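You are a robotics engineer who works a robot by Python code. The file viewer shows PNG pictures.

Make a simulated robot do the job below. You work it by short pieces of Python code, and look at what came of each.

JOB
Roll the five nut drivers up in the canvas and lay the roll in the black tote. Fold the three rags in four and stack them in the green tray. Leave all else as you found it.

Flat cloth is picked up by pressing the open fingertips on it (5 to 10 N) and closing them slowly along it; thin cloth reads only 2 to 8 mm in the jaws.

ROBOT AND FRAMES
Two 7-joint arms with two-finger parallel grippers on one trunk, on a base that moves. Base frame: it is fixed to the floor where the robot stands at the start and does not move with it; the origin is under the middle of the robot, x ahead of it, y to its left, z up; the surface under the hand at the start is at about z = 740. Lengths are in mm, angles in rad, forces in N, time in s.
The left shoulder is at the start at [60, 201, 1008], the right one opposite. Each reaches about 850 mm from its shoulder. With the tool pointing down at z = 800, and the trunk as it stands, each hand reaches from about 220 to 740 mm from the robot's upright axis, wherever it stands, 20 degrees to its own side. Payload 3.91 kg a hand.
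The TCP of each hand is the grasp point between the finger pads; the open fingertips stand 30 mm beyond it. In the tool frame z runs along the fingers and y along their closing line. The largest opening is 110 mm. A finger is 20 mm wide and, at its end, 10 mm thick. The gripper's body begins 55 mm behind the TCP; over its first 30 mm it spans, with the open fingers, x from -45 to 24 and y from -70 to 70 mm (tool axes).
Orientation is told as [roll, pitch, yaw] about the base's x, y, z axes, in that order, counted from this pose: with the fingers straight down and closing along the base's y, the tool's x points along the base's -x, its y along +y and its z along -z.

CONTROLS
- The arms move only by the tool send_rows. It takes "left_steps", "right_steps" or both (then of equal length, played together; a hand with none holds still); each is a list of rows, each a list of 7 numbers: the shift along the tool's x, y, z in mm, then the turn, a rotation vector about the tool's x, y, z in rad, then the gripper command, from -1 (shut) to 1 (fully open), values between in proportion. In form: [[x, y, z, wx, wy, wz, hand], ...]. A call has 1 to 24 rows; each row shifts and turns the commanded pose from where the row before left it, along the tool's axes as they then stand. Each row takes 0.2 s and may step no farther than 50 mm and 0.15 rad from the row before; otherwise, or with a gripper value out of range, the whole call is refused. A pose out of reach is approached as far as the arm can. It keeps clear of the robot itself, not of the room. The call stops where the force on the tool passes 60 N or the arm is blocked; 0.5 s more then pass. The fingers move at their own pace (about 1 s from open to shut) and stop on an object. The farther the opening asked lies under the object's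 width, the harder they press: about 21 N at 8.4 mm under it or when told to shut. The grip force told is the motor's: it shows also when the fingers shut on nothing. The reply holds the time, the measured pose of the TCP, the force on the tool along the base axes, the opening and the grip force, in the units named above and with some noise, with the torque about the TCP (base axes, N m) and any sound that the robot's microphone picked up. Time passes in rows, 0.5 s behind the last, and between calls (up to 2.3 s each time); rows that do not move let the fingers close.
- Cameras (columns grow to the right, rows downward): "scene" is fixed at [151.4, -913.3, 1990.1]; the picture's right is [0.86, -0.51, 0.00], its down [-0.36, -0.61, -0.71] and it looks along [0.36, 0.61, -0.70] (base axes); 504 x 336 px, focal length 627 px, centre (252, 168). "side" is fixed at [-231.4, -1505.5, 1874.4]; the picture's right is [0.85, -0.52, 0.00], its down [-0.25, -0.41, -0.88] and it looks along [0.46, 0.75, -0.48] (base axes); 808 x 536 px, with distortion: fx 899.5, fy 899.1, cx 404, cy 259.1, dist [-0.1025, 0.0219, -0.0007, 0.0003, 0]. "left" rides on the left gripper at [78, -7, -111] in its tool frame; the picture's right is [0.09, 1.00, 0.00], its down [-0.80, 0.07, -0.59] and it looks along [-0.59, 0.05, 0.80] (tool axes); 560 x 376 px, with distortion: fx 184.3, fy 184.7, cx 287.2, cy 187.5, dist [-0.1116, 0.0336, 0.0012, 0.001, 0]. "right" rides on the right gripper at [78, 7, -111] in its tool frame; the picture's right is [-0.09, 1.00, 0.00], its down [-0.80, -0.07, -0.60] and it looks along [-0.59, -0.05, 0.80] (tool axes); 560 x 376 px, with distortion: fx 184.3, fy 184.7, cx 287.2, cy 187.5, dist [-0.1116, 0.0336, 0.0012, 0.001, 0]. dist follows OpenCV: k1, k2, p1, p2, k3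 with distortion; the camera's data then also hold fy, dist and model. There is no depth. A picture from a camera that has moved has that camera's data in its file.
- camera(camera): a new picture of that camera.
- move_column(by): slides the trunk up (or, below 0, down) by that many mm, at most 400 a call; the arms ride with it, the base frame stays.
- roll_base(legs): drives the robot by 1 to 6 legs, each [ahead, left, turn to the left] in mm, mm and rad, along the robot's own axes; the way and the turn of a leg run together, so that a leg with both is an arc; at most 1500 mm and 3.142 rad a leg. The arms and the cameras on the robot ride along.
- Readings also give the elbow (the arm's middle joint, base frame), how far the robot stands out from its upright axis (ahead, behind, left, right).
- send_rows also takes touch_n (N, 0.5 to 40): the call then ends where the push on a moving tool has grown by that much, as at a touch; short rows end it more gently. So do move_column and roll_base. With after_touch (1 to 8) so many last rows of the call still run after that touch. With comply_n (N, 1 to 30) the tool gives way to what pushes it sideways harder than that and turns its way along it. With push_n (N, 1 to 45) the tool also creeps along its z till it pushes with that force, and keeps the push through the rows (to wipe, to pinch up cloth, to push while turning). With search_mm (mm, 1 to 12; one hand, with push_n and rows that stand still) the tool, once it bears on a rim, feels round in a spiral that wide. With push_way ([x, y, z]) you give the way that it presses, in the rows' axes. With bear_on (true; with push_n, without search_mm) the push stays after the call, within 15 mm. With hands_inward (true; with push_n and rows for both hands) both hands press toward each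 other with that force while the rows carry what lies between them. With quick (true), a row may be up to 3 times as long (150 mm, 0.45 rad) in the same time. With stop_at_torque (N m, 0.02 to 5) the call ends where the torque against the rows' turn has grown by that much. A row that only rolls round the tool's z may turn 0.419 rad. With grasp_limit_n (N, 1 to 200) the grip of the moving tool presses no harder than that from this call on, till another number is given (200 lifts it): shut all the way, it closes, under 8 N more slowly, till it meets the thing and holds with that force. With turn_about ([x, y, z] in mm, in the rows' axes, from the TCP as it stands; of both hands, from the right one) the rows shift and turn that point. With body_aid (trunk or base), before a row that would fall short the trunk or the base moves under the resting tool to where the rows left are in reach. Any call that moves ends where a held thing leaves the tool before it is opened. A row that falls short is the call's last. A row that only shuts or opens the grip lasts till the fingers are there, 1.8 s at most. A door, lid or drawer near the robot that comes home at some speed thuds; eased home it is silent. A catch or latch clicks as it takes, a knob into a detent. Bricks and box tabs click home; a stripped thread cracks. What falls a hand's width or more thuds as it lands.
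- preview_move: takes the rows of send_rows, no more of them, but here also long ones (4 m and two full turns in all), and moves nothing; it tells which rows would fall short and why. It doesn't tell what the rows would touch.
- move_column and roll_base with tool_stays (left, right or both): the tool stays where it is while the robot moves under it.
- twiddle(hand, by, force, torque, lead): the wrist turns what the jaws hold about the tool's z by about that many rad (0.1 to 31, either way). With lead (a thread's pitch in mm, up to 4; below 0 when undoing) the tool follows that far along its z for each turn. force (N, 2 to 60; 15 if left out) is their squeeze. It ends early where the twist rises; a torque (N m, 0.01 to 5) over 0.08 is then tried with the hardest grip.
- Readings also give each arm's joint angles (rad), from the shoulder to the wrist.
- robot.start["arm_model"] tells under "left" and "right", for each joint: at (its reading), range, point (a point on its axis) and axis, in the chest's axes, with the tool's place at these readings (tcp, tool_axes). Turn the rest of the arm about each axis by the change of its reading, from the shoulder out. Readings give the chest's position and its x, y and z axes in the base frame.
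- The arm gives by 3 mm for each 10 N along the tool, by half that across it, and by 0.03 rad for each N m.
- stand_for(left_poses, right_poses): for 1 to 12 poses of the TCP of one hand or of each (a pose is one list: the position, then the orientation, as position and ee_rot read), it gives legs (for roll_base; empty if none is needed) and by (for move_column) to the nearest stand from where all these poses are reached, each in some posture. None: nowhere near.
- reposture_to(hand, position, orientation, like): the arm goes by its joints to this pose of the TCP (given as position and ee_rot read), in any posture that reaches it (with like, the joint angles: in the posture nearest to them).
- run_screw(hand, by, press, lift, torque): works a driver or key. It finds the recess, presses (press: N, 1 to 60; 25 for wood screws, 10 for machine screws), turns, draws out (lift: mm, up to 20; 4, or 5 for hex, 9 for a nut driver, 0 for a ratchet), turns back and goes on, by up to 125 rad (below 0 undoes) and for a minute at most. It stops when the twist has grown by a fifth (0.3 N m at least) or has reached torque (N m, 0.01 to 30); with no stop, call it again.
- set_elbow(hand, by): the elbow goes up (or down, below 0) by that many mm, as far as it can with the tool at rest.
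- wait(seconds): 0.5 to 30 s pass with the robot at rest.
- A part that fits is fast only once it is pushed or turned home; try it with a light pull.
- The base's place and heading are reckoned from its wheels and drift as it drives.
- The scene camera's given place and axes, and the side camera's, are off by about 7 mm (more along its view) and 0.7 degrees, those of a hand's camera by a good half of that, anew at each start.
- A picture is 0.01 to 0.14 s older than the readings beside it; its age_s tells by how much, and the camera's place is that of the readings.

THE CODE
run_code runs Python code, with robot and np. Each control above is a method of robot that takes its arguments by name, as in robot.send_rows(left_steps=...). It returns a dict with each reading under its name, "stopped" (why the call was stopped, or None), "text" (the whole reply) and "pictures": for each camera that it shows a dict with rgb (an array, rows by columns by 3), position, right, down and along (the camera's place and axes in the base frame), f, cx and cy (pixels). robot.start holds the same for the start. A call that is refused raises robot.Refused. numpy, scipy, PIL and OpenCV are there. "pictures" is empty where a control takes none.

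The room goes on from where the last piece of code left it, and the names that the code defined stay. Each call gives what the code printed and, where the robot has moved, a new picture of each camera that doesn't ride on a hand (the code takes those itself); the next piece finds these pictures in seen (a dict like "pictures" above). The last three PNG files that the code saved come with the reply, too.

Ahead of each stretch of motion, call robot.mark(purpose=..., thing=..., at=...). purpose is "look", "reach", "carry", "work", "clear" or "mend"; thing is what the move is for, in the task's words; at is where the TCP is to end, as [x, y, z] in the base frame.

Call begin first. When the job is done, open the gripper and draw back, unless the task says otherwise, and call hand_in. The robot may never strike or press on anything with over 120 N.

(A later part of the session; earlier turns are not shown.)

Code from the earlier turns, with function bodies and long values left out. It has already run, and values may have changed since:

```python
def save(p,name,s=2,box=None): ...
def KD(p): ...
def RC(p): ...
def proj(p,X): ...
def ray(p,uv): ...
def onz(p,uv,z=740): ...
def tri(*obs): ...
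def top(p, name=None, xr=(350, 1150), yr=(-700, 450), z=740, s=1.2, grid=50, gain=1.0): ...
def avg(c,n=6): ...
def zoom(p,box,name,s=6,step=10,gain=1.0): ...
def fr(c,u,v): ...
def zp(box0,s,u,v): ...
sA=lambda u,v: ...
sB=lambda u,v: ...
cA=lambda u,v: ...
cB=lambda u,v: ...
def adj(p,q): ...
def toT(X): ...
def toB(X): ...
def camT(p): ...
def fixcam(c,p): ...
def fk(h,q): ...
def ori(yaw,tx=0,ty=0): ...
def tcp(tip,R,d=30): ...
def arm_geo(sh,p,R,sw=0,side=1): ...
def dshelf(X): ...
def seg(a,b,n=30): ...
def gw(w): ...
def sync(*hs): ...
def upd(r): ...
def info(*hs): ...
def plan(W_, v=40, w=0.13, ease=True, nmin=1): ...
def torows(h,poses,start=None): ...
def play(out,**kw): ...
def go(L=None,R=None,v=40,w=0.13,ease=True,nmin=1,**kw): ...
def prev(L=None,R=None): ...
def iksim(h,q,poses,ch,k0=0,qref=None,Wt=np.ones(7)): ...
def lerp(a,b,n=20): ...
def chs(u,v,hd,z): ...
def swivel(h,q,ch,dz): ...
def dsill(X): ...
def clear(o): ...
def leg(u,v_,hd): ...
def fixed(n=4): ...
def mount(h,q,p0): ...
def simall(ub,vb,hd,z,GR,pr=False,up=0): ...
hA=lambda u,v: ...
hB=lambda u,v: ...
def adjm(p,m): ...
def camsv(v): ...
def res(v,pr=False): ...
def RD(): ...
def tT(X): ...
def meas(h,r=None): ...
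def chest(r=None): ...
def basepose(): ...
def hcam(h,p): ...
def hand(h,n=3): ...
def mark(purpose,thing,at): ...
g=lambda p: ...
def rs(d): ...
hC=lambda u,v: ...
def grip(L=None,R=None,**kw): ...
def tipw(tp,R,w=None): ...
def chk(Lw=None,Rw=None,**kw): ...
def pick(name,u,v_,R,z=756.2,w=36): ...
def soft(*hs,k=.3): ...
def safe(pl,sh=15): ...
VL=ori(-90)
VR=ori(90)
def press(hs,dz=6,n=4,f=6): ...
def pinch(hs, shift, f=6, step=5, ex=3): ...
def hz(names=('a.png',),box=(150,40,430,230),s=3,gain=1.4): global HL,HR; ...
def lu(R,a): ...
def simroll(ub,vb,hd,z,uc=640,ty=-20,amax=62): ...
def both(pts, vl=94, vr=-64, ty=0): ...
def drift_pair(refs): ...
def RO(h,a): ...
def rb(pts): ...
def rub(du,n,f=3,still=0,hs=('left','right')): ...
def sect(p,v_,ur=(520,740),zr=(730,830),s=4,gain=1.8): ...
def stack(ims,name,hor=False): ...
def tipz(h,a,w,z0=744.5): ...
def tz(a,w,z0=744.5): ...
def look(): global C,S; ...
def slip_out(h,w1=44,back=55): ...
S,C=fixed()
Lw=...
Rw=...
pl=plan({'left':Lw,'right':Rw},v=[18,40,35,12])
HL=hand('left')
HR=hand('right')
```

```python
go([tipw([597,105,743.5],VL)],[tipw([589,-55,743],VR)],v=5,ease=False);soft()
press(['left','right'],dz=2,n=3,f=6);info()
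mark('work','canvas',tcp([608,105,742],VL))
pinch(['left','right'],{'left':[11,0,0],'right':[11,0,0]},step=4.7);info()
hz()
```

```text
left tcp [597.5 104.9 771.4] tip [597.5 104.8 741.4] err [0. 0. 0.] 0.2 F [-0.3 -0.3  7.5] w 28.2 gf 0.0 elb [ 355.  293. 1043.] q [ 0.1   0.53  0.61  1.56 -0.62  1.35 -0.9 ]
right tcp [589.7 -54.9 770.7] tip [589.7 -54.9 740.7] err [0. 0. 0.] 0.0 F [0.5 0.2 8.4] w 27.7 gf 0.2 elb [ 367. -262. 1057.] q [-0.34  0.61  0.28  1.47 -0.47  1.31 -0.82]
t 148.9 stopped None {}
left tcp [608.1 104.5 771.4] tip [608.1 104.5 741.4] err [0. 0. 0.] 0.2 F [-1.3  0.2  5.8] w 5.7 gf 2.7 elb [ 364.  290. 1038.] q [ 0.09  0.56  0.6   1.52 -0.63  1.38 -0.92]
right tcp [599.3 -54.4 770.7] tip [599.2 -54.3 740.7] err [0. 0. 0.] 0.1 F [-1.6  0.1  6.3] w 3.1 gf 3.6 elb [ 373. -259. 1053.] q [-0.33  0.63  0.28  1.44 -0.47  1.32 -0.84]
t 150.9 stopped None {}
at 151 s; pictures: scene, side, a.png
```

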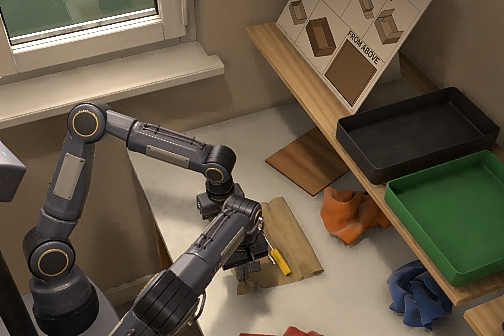

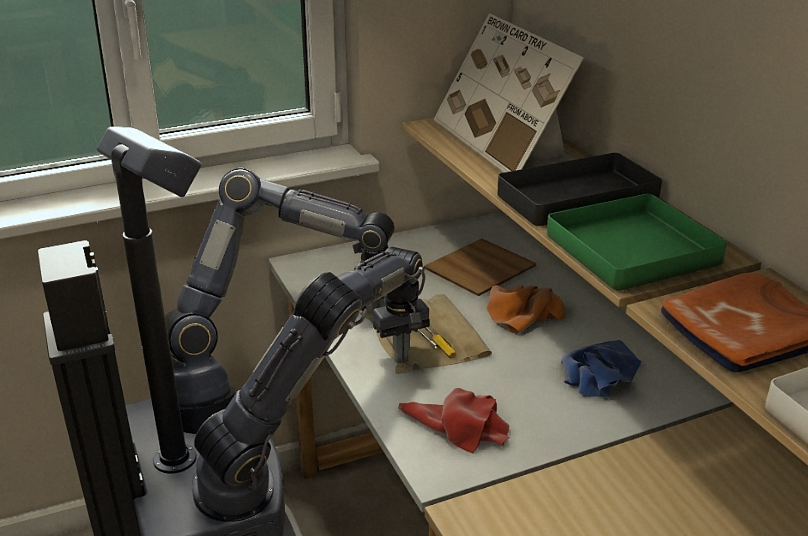

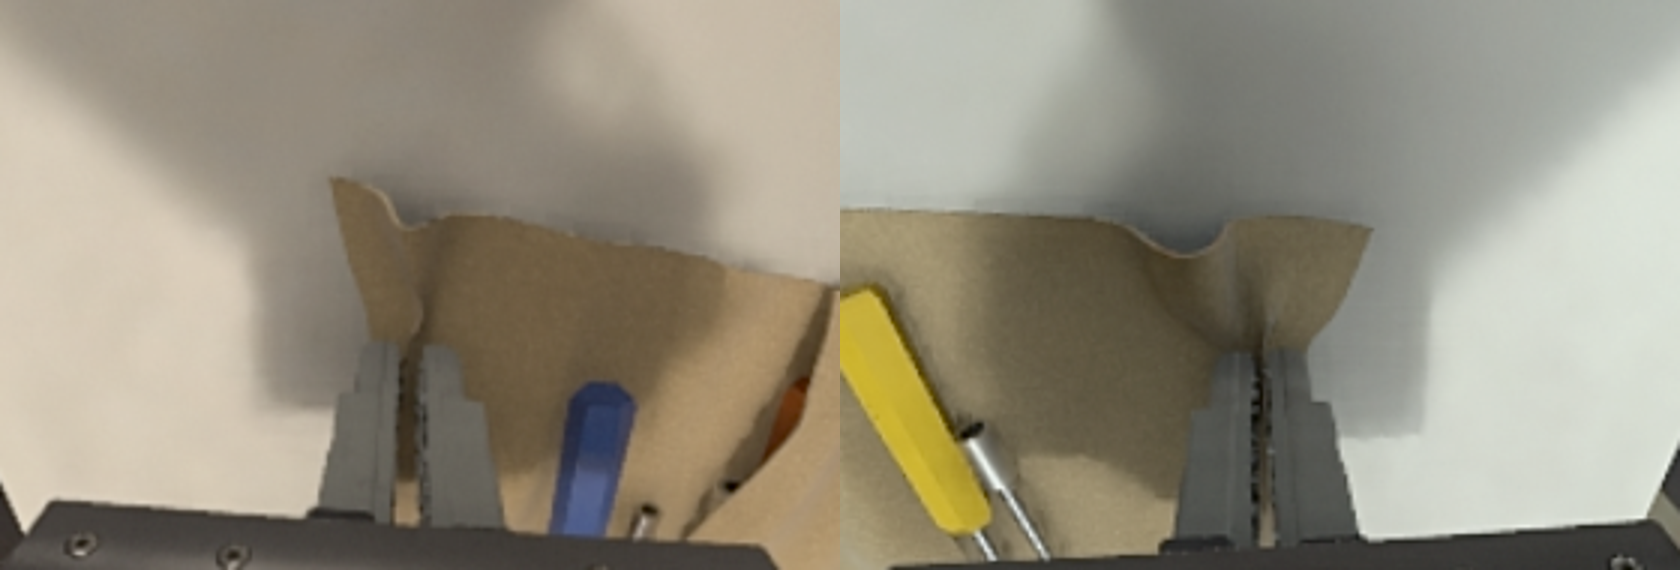

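```python
def vv(pts,vl=104.5,vr=-54.5):
    k=lambda x,i:x[i] if isinstance(x,tuple) else x
    return [tipw([k(u,0),vl+dv,z],lu(VL,a),w) for u,dv,z,a,w in pts],[tipw([k(u,1),vr+dv,z],lu(VR,a),w) for u,dv,z,a,w in pts]
Lw,Rw=vv([((600,592),0,749,0,None),((535,530),0,751,0,None),((540,536),0,775,0,None),((575,573),-3,793,0,None)])
pl=plan({'left':Lw,'right':Rw},v=9);safe(pl)
mark('work','canvas',Lw[-1][0]);play(pl);info()
hz(box=(60,20,520,240),s=2,gain=1.6);S,C=fixed()
top(C,'b.png',xr=(500,810),yr=(-180,220),z=750,s=3,grid=20)
```

```text
left 17 {'shelf': 199, 'elbv': 301, 'sill': 96, 'err': 0, 'elb': [331.0, 293.0, 1058.0], 'q': [0.08, 0.44, 0.64, 1.52, -0.56, 1.48, -0.91]}
right 17 {'shelf': 207, 'elbv': -258, 'sill': 457, 'err': 0, 'elb': [345.0, -267.0, 1068.0], 'q': [-0.36, 0.54, 0.3, 1.42, -0.43, 1.44, -0.83]}
left tcp [575.9 102.3 820.4] tip [575.8 102.3 790.4] err [ 0.9  0.8 -2.6] 0.3 F [-0.1  0.3  0.1] w 2.0 gf 20.7 elb [ 328.  291. 1059.] q [ 0.07  0.44  0.63  1.53 -0.55  1.47 -0.92]
right tcp [574.2 -57.9 820.8] tip [574.1 -57.9 790.8] err [ 1.2 -0.4 -2.2] 0.2 F [-0.2  0.2 -0.1] w 2.4 gf 2.4 elb [ 344. -269. 1069.] q [-0.36  0.53  0.3   1.43 -0.44  1.44 -0.83]
t 154.7 stopped None {}
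at 155 s; pictures: scene, side, a.png, b.png
```

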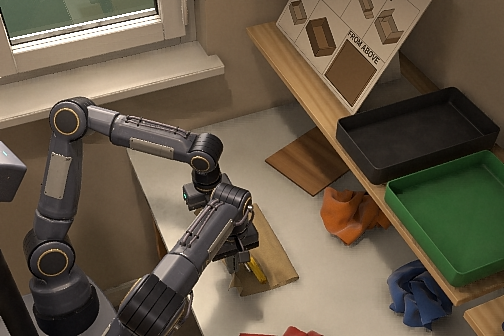

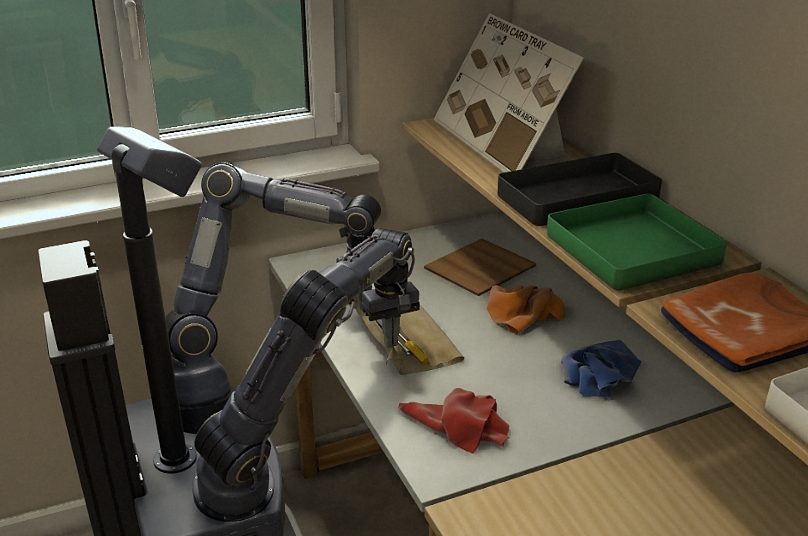

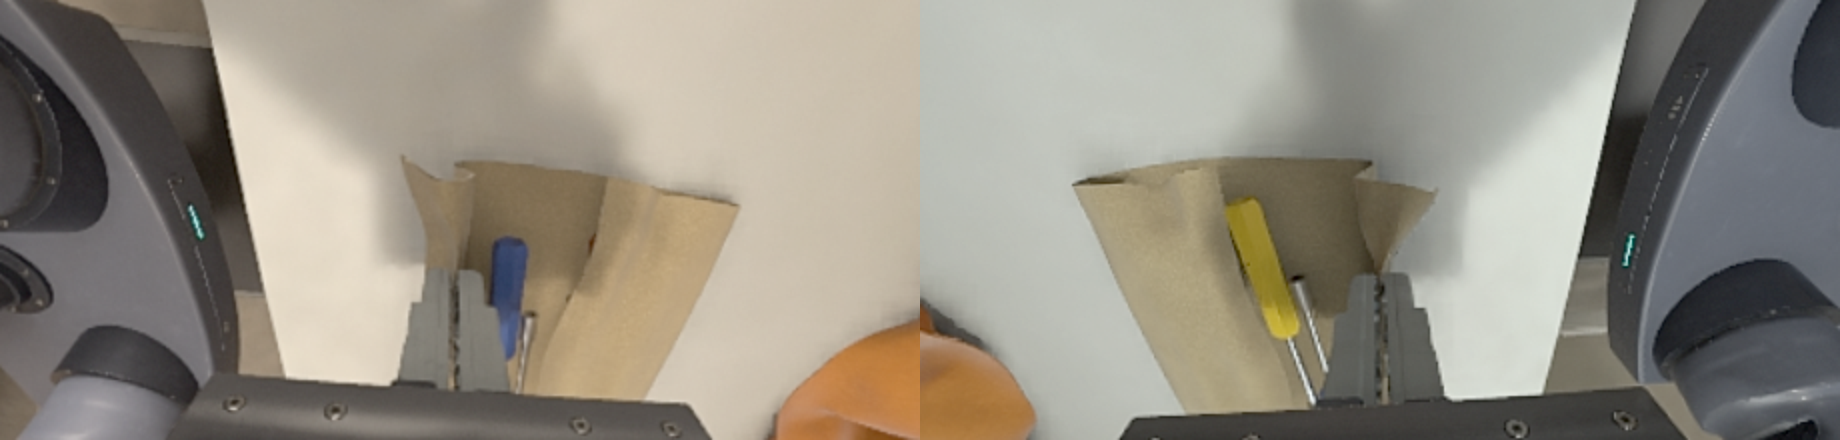

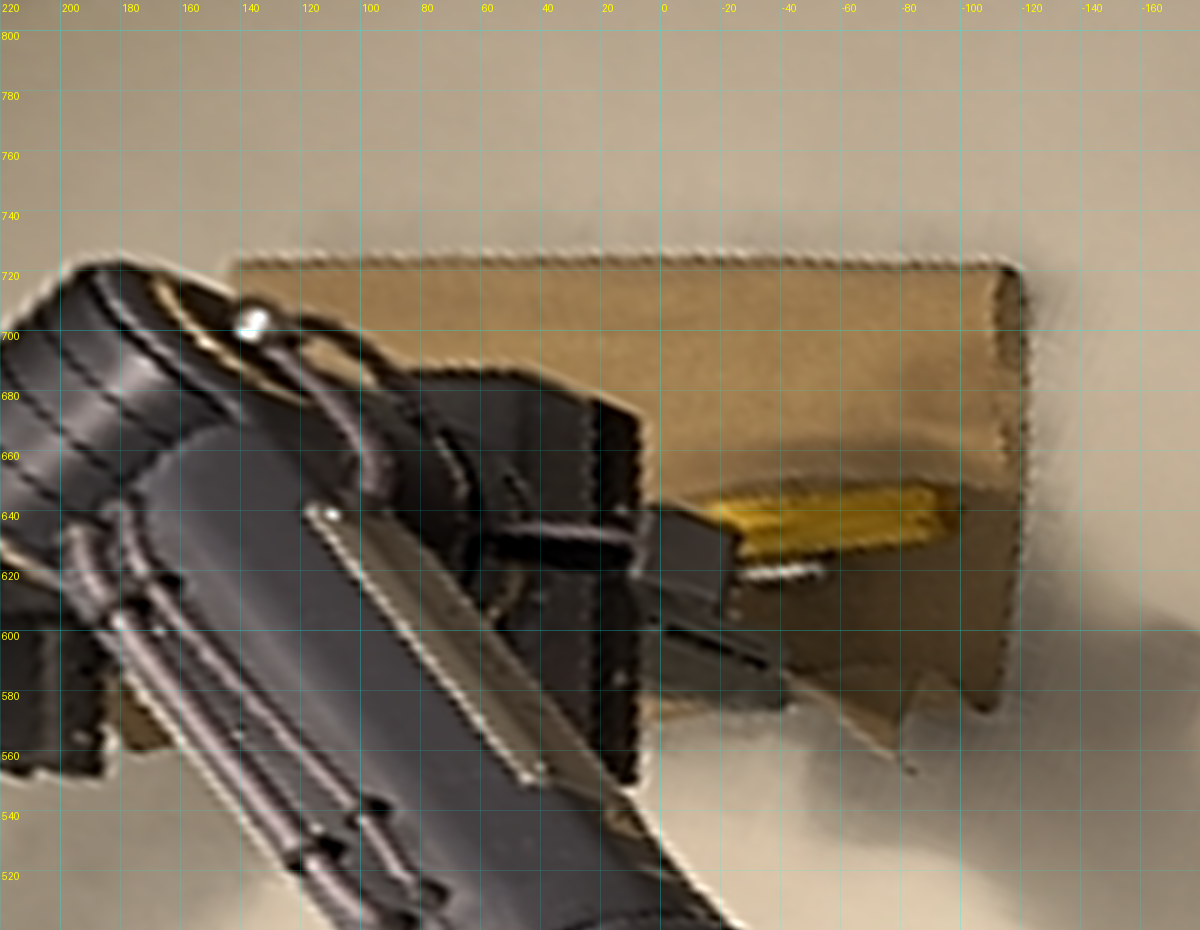

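```python
soft()
Lw,Rw=vv([(620,-6,795,0,None),(670,-9,788,-5,None),(722,-10,783,-10,None)])
pl=plan({'left':Lw,'right':Rw},v=9);safe(pl)
mark('work','canvas',Lw[-1][0]);play(pl);info()
hz(box=(60,20,520,240),s=2,gain=1.6);S,C=fixed()
top(C,'b.png',xr=(540,810),yr=(-180,220),z=750,s=3,grid=20)
stack([top(HL,None,xr=(580,800),yr=(0,200),z=755,s=3,gain=1.6),top(HR,None,xr=(580,800),yr=(-180,0),z=755,s=3,gain=1.6)],'c.png',True)
```

```text
left 19 {'shelf': 38, 'elbv': 291, 'sill': 102, 'err': 0, 'elb': [475.0, 196.0, 949.0], 'q': [-0.15, 1.04, 0.51, 0.5, -0.71, 1.94, -1.22]}
right 19 {'shelf': 38, 'elbv': -162, 'sill': 463, 'err': 3, 'elb': [480.0, -162.0, 926.0], 'q': [-0.36, 1.21, 0.23, 0.21, -0.49, 2.01, -1.22]}
Traceback (most recent call last):
  File "code61", line 4, in <module>
    pl=plan({'left':Lw,'right':Rw},v=9);safe(pl)
                                        ~~~~^^^^
  File "code30", line 8, in safe
    assert c['shelf']>sh and c['sill']>15 and c['err']<3,'unsafe'
           ^^^^^^^^^^^^^^^^^^^^^^^^^^^^^^^^^^^^^^^^^^^^^
AssertionError: unsafe
at 155 s; pictures: none, as the robot has not moved
```

```python
Lw,Rw=vv([(620,-6,795,0,None),(670,-9,788,0,None),(722,-10,783,0,None)])
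pl=plan({'left':Lw,'right':Rw},v=9);safe(pl)
mark('work','canvas',Lw[-1][0]);play(pl);info()
hz(box=(60,20,520,240),s=2,gain=1.6);S,C=fixed()
top(C,'b.png',xr=(540,810),yr=(-180,220),z=750,s=3,grid=20)
stack([top(HL,None,xr=(580,800),yr=(0,200),z=755,s=3,gain=1.6),top(HR,None,xr=(580,800),yr=(-180,0),z=755,s=3,gain=1.6)],'c.png',True)
```

```text
left 18 {'shelf': 77, 'elbv': 291, 'sill': 102, 'err': 0, 'elb': [444.0, 233.0, 986.0], 'q': [-0.08, 0.87, 0.54, 0.83, -0.72, 1.68, -1.11]}
right 18 {'shelf': 77, 'elbv': -207, 'sill': 463, 'err': 0, 'elb': [446.0, -207.0, 987.0], 'q': [-0.33, 0.96, 0.25, 0.69, -0.51, 1.67, -1.09]}
left tcp [721.3  94.5 812.8] tip [721.2  94.5 782.8] err [-0.7  0.  -0.2] 0.3 F [ 0.3 -0.2  0.1] w 2.0 gf 21.0 elb [441. 233. 989.] q [-0.08  0.86  0.52  0.85 -0.7   1.67 -1.11]
right tcp [721.8 -64.8 813.2] tip [721.8 -64.8 783.2] err [-0.2 -0.3  0.2] 0.1 F [-0.1  0.1 -0.1] w 2.4 gf 2.7 elb [ 444. -210.  991.] q [-0.33  0.95  0.24  0.71 -0.51  1.66 -1.09]
t 158.9 stopped None {}
at 159 s; pictures: scene, side, a.png, b.png, c.png
```

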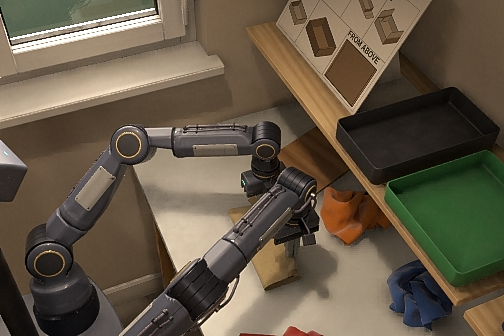

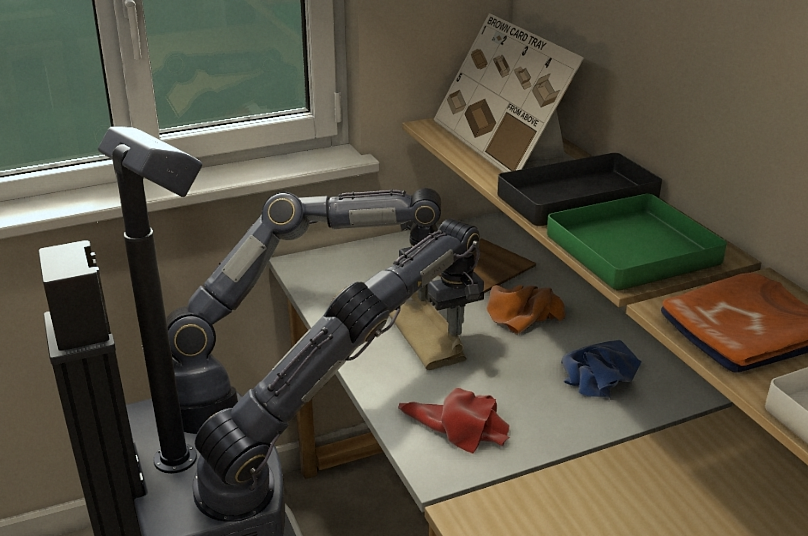

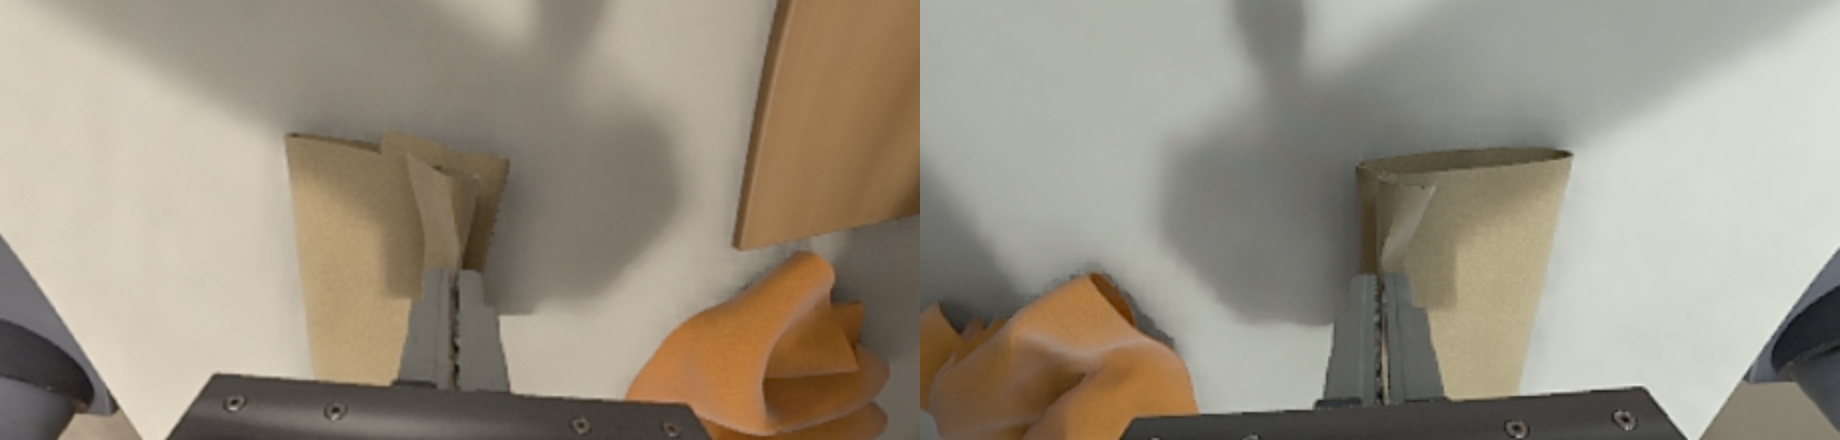

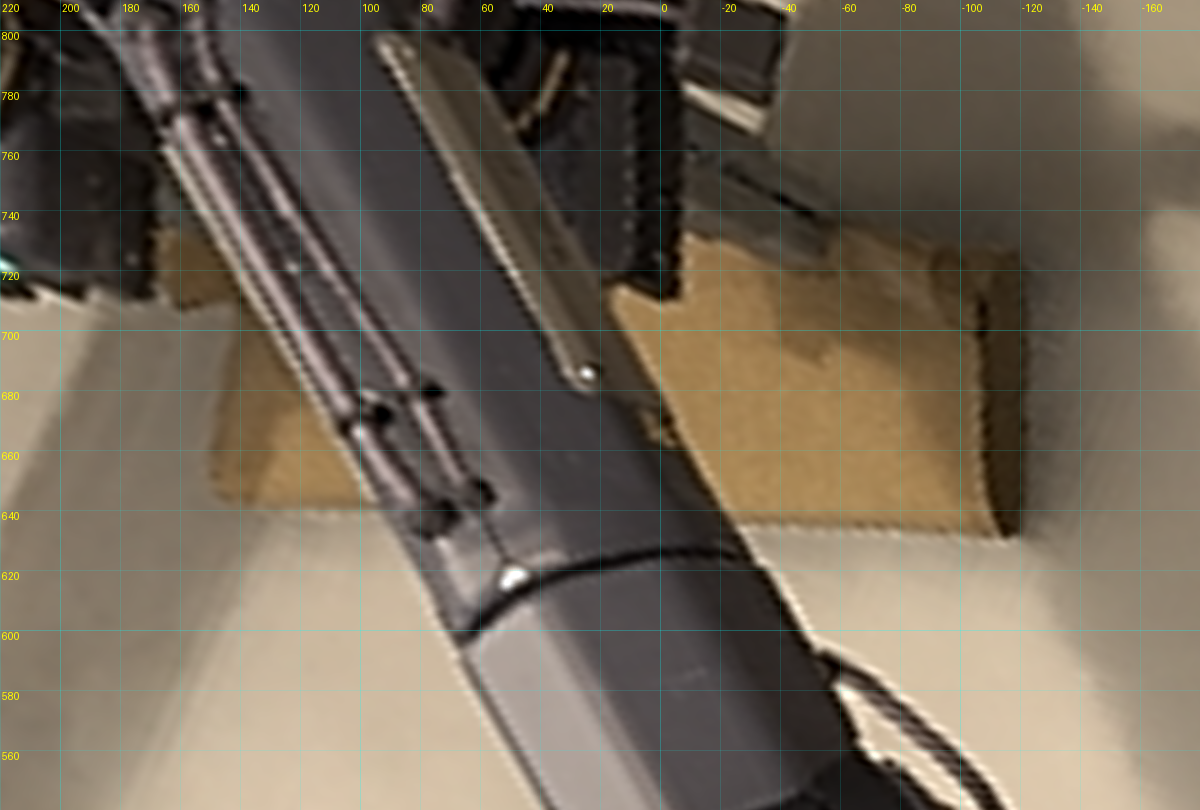

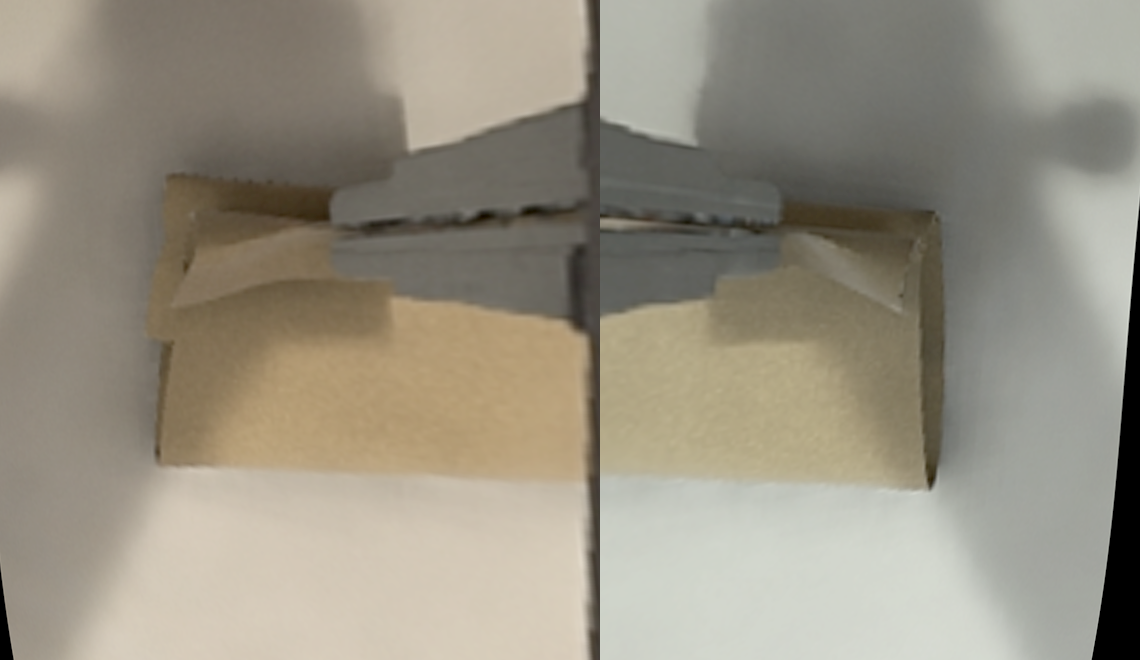

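```python
soft()
Lw,Rw=vv([(746,-10,780,3,None)])
pl=plan({'left':Lw,'right':Rw},v=7);safe(pl)
mark('work','canvas',Lw[-1][0]);play(pl);info()
hz(box=(140,60,440,200),s=3,gain=1.6);S,C=fixed()
zoom(S,(380,300,500,390),'b.png',8,0,1.5)
stack([top(HL,None,xr=(600,800),yr=(40,200),z=755,s=4,gain=1.6),top(HR,None,xr=(600,800),yr=(-170,-10),z=755,s=4,gain=1.6)],'c.png',True)
```

```text
left 5 {'shelf': 66, 'elbv': 232, 'sill': 146, 'err': 0, 'elb': [452.0, 224.0, 979.0], 'q': [-0.1, 0.91, 0.51, 0.76, -0.73, 1.64, -1.14]}
right 5 {'shelf': 66, 'elbv': -199, 'sill': 468, 'err': 0, 'elb': [455.0, -199.0, 976.0], 'q': [-0.34, 1.01, 0.23, 0.61, -0.53, 1.65, -1.12]}
left tcp [744.5  94.2 810. ] tip [746.2  94.3 780. ] err [ 0.1 -0.3  0. ] 0.2 F [-0.2 -0.4  0.4] w 2.0 gf 20.6 elb [451. 227. 978.] q [-0.08  0.9   0.55  0.78 -0.77  1.64 -1.12]
right tcp [744.5 -64.3 810.2] tip [746.1 -64.5 780.2] err [0.  0.2 0.2] 0.3 F [ 0.  -0.1 -0.3] w 2.4 gf 3.0 elb [ 452. -201.  980.] q [-0.34  1.    0.23  0.63 -0.53  1.64 -1.12]
t 160.3 stopped None {}
at 160 s; pictures: scene, side, a.png, b.png, c.png
```

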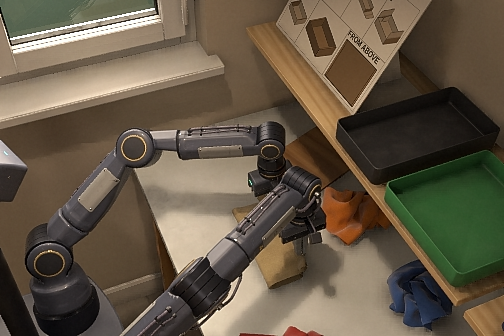

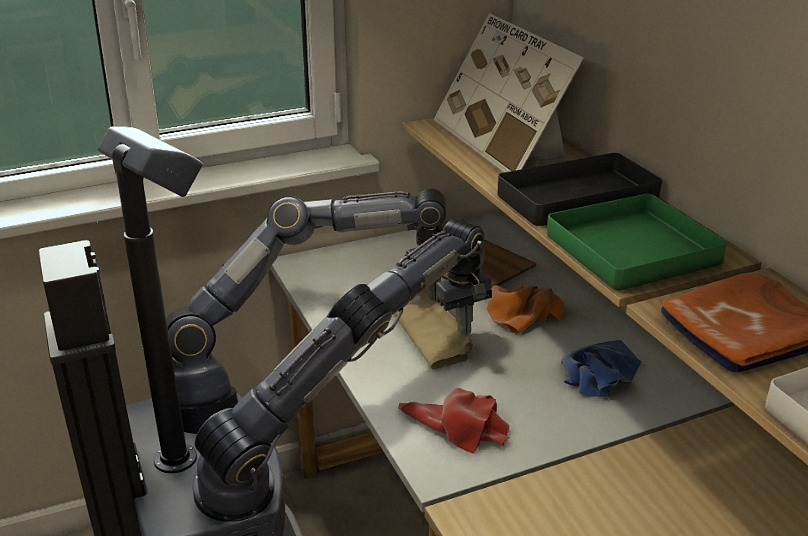

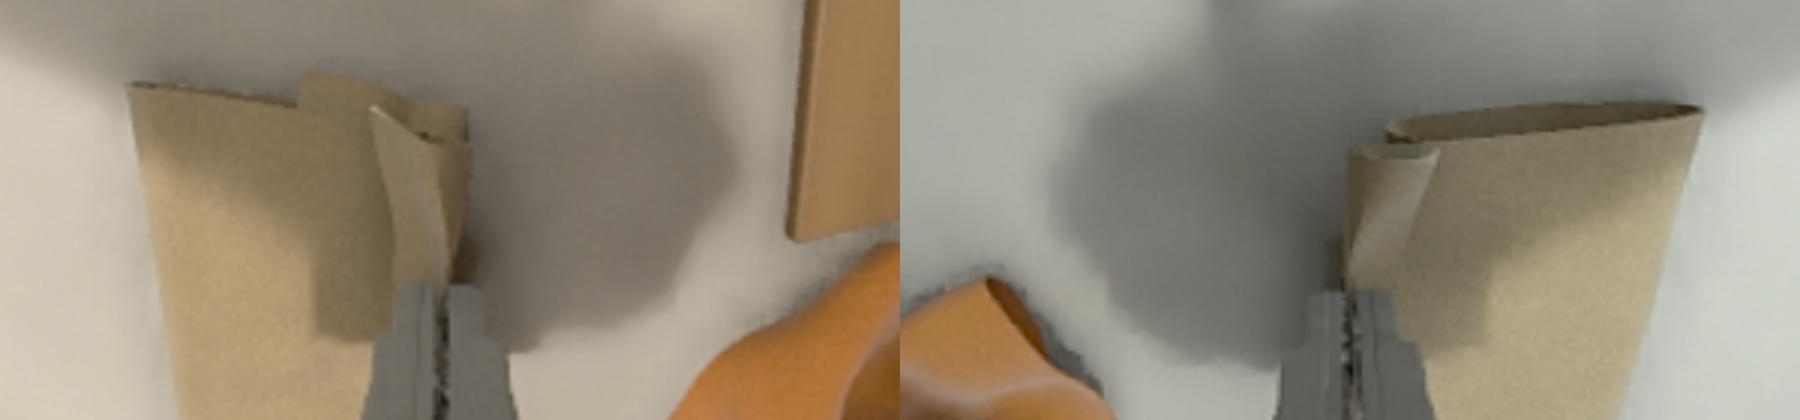

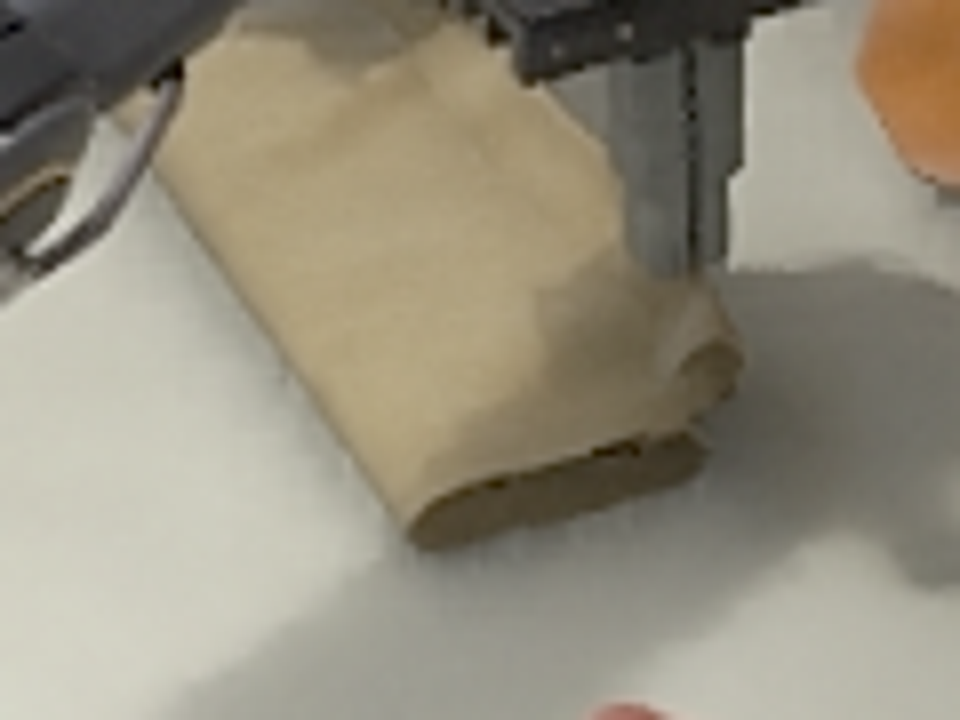

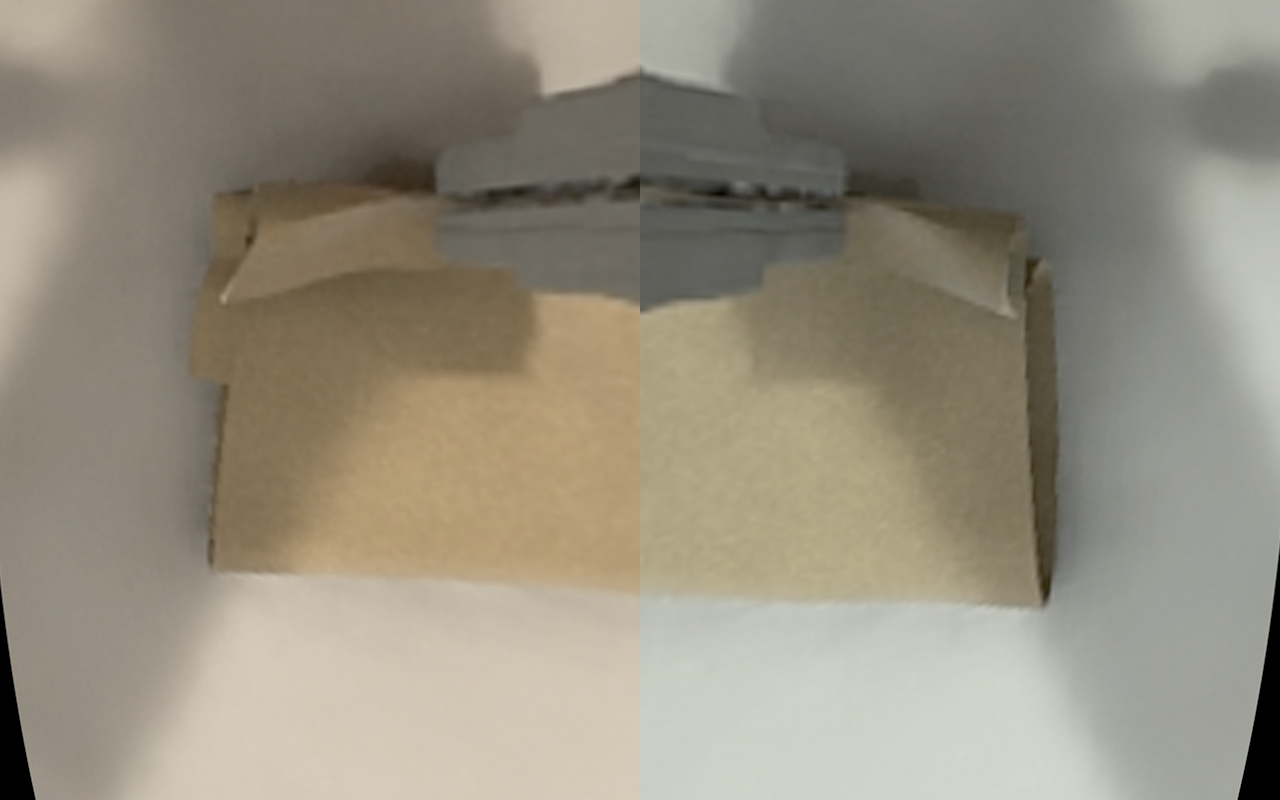

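```python
import inspect
info();look()
```

```text
left tcp [744.5  94.2 810. ] tip [746.2  94.3 780. ] err [ 0.1 -0.3  0. ] 0.2 F [-0.2 -0.4  0.4] w 2.0 gf 20.6 elb [451. 227. 978.] q [-0.08  0.9   0.55  0.78 -0.77  1.64 -1.12]
right tcp [744.5 -64.3 810.2] tip [746.1 -64.5 780.2] err [0.  0.2 0.2] 0.3 F [ 0.  -0.1 -0.3] w 2.4 gf 3.0 elb [ 452. -201.  980.] q [-0.34  1.    0.23  0.63 -0.53  1.64 -1.12]
t 160.3 stopped None {}
at 160 s; pictures: a.png, b.png, c.png
```

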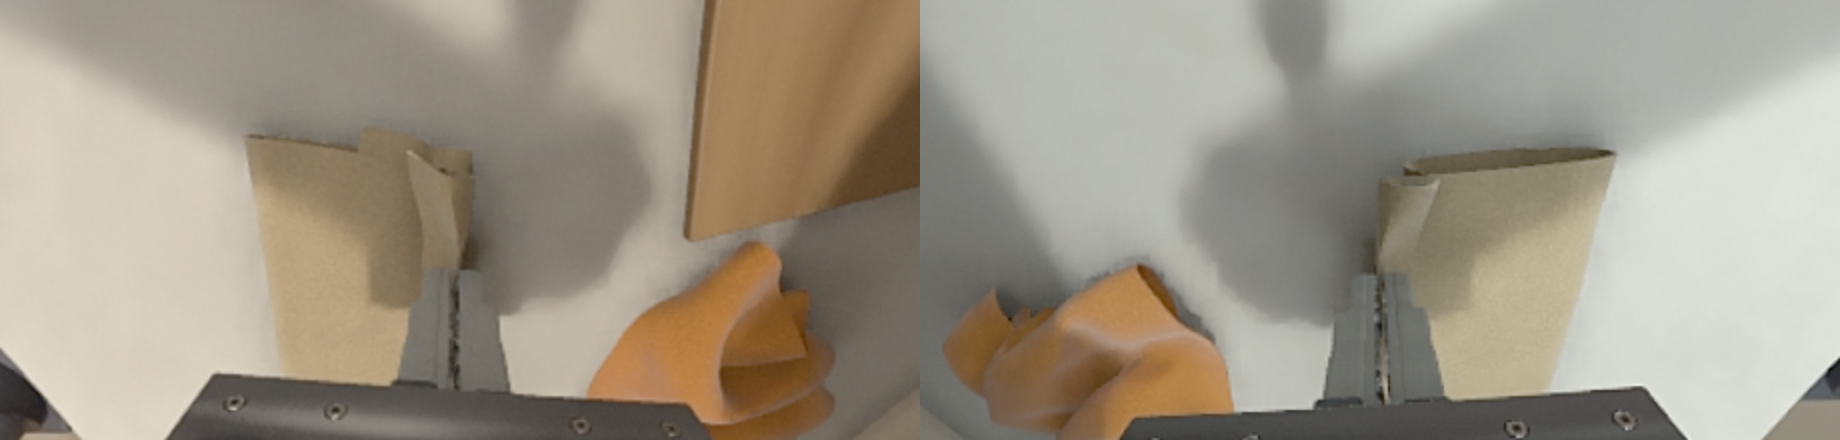

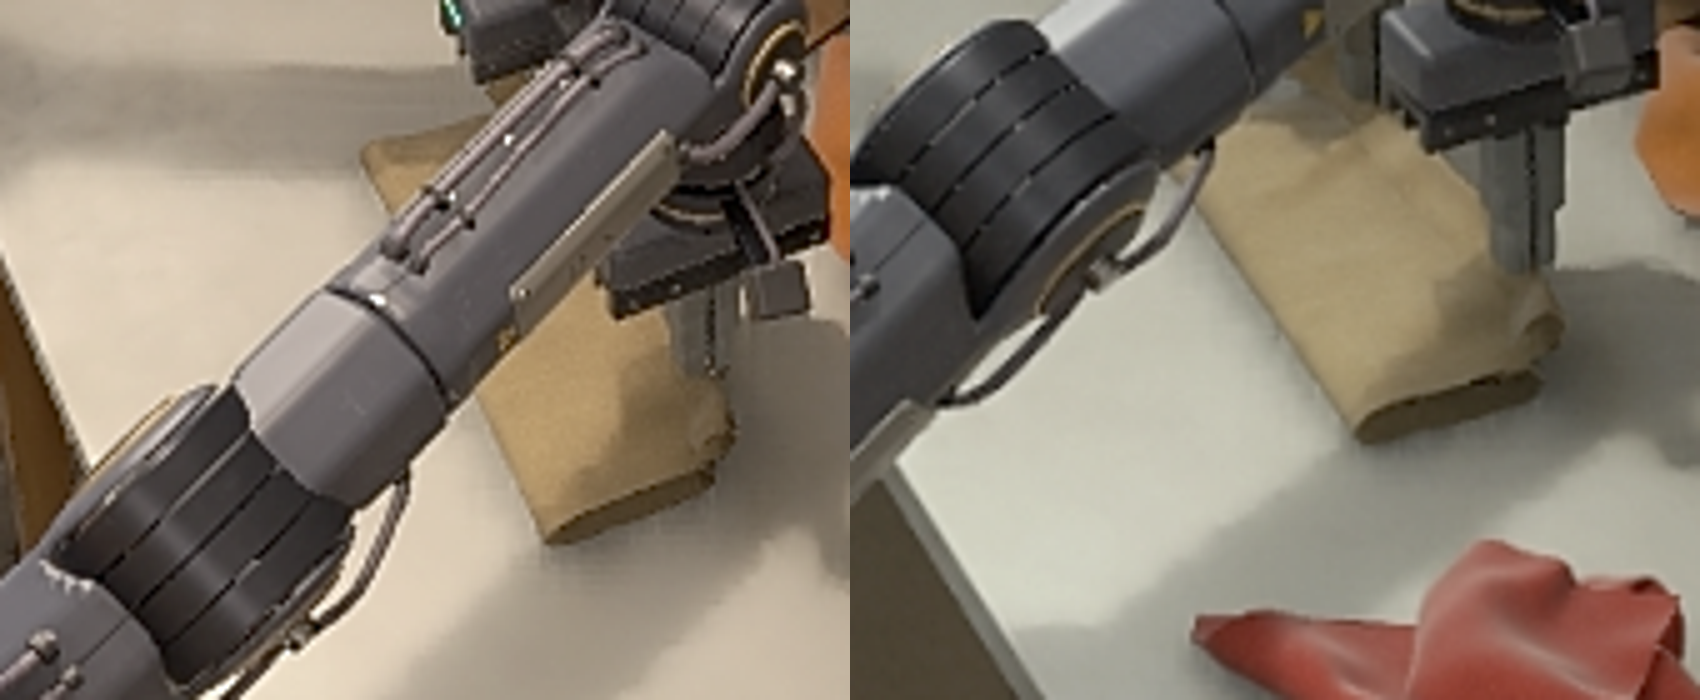

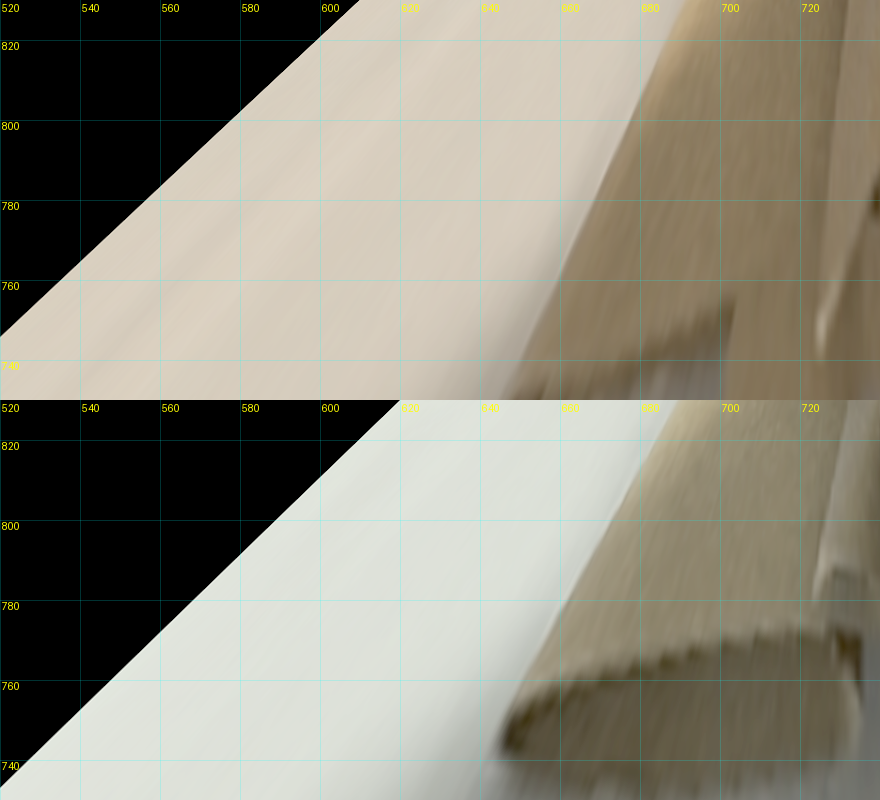

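```python
mark('work','canvas',[640,94,792])
L,R=vv([((740,728),-10,763,3,0),((728,716),-10,762,3,0),((645,633),-10,762,3,0)])
pl=plan({'left':L,'right':R},v=[10,8,12]);safe(pl);play(pl);info()
def sec2(ur=(540,780),vl=146,vr=-118):
    stack([sect(HL,vl,ur),sect(HR,vr,ur)],'c.png')
look();sec2()
```

```text
left 12 {'shelf': 68, 'elbv': 281, 'sill': 103, 'err': 0, 'elb': [384.0, 281.0, 1029.0], 'q': [0.05, 0.62, 0.61, 1.36, -0.68, 1.43, -0.92]}
right 12 {'shelf': 71, 'elbv': -203, 'sill': 468, 'err': 0, 'elb': [380.0, -255.0, 1049.0], 'q': [-0.33, 0.65, 0.26, 1.32, -0.49, 1.36, -0.89]}
left tcp [643.1  94.4 792.2] tip [644.7  94.5 762.2] err [-0.3 -0.1  0.2] 0.2 F [0.4 0.2 0.3] w 2.0 gf 21.1 elb [ 379.  277. 1032.] q [ 0.04  0.61  0.59  1.37 -0.67  1.42 -0.93]
right tcp [631.4 -63.9 792.4] tip [633.1 -63.9 762.4] err [-0.   0.6  0.4] 0.3 F [0.3 0.1 1.7] w 2.4 gf 2.9 elb [ 376. -256. 1051.] q [-0.34  0.65  0.25  1.32 -0.49  1.36 -0.89]
t 163.2 stopped None {}
at 163 s; pictures: scene, side, a.png, b.png, c.png
```

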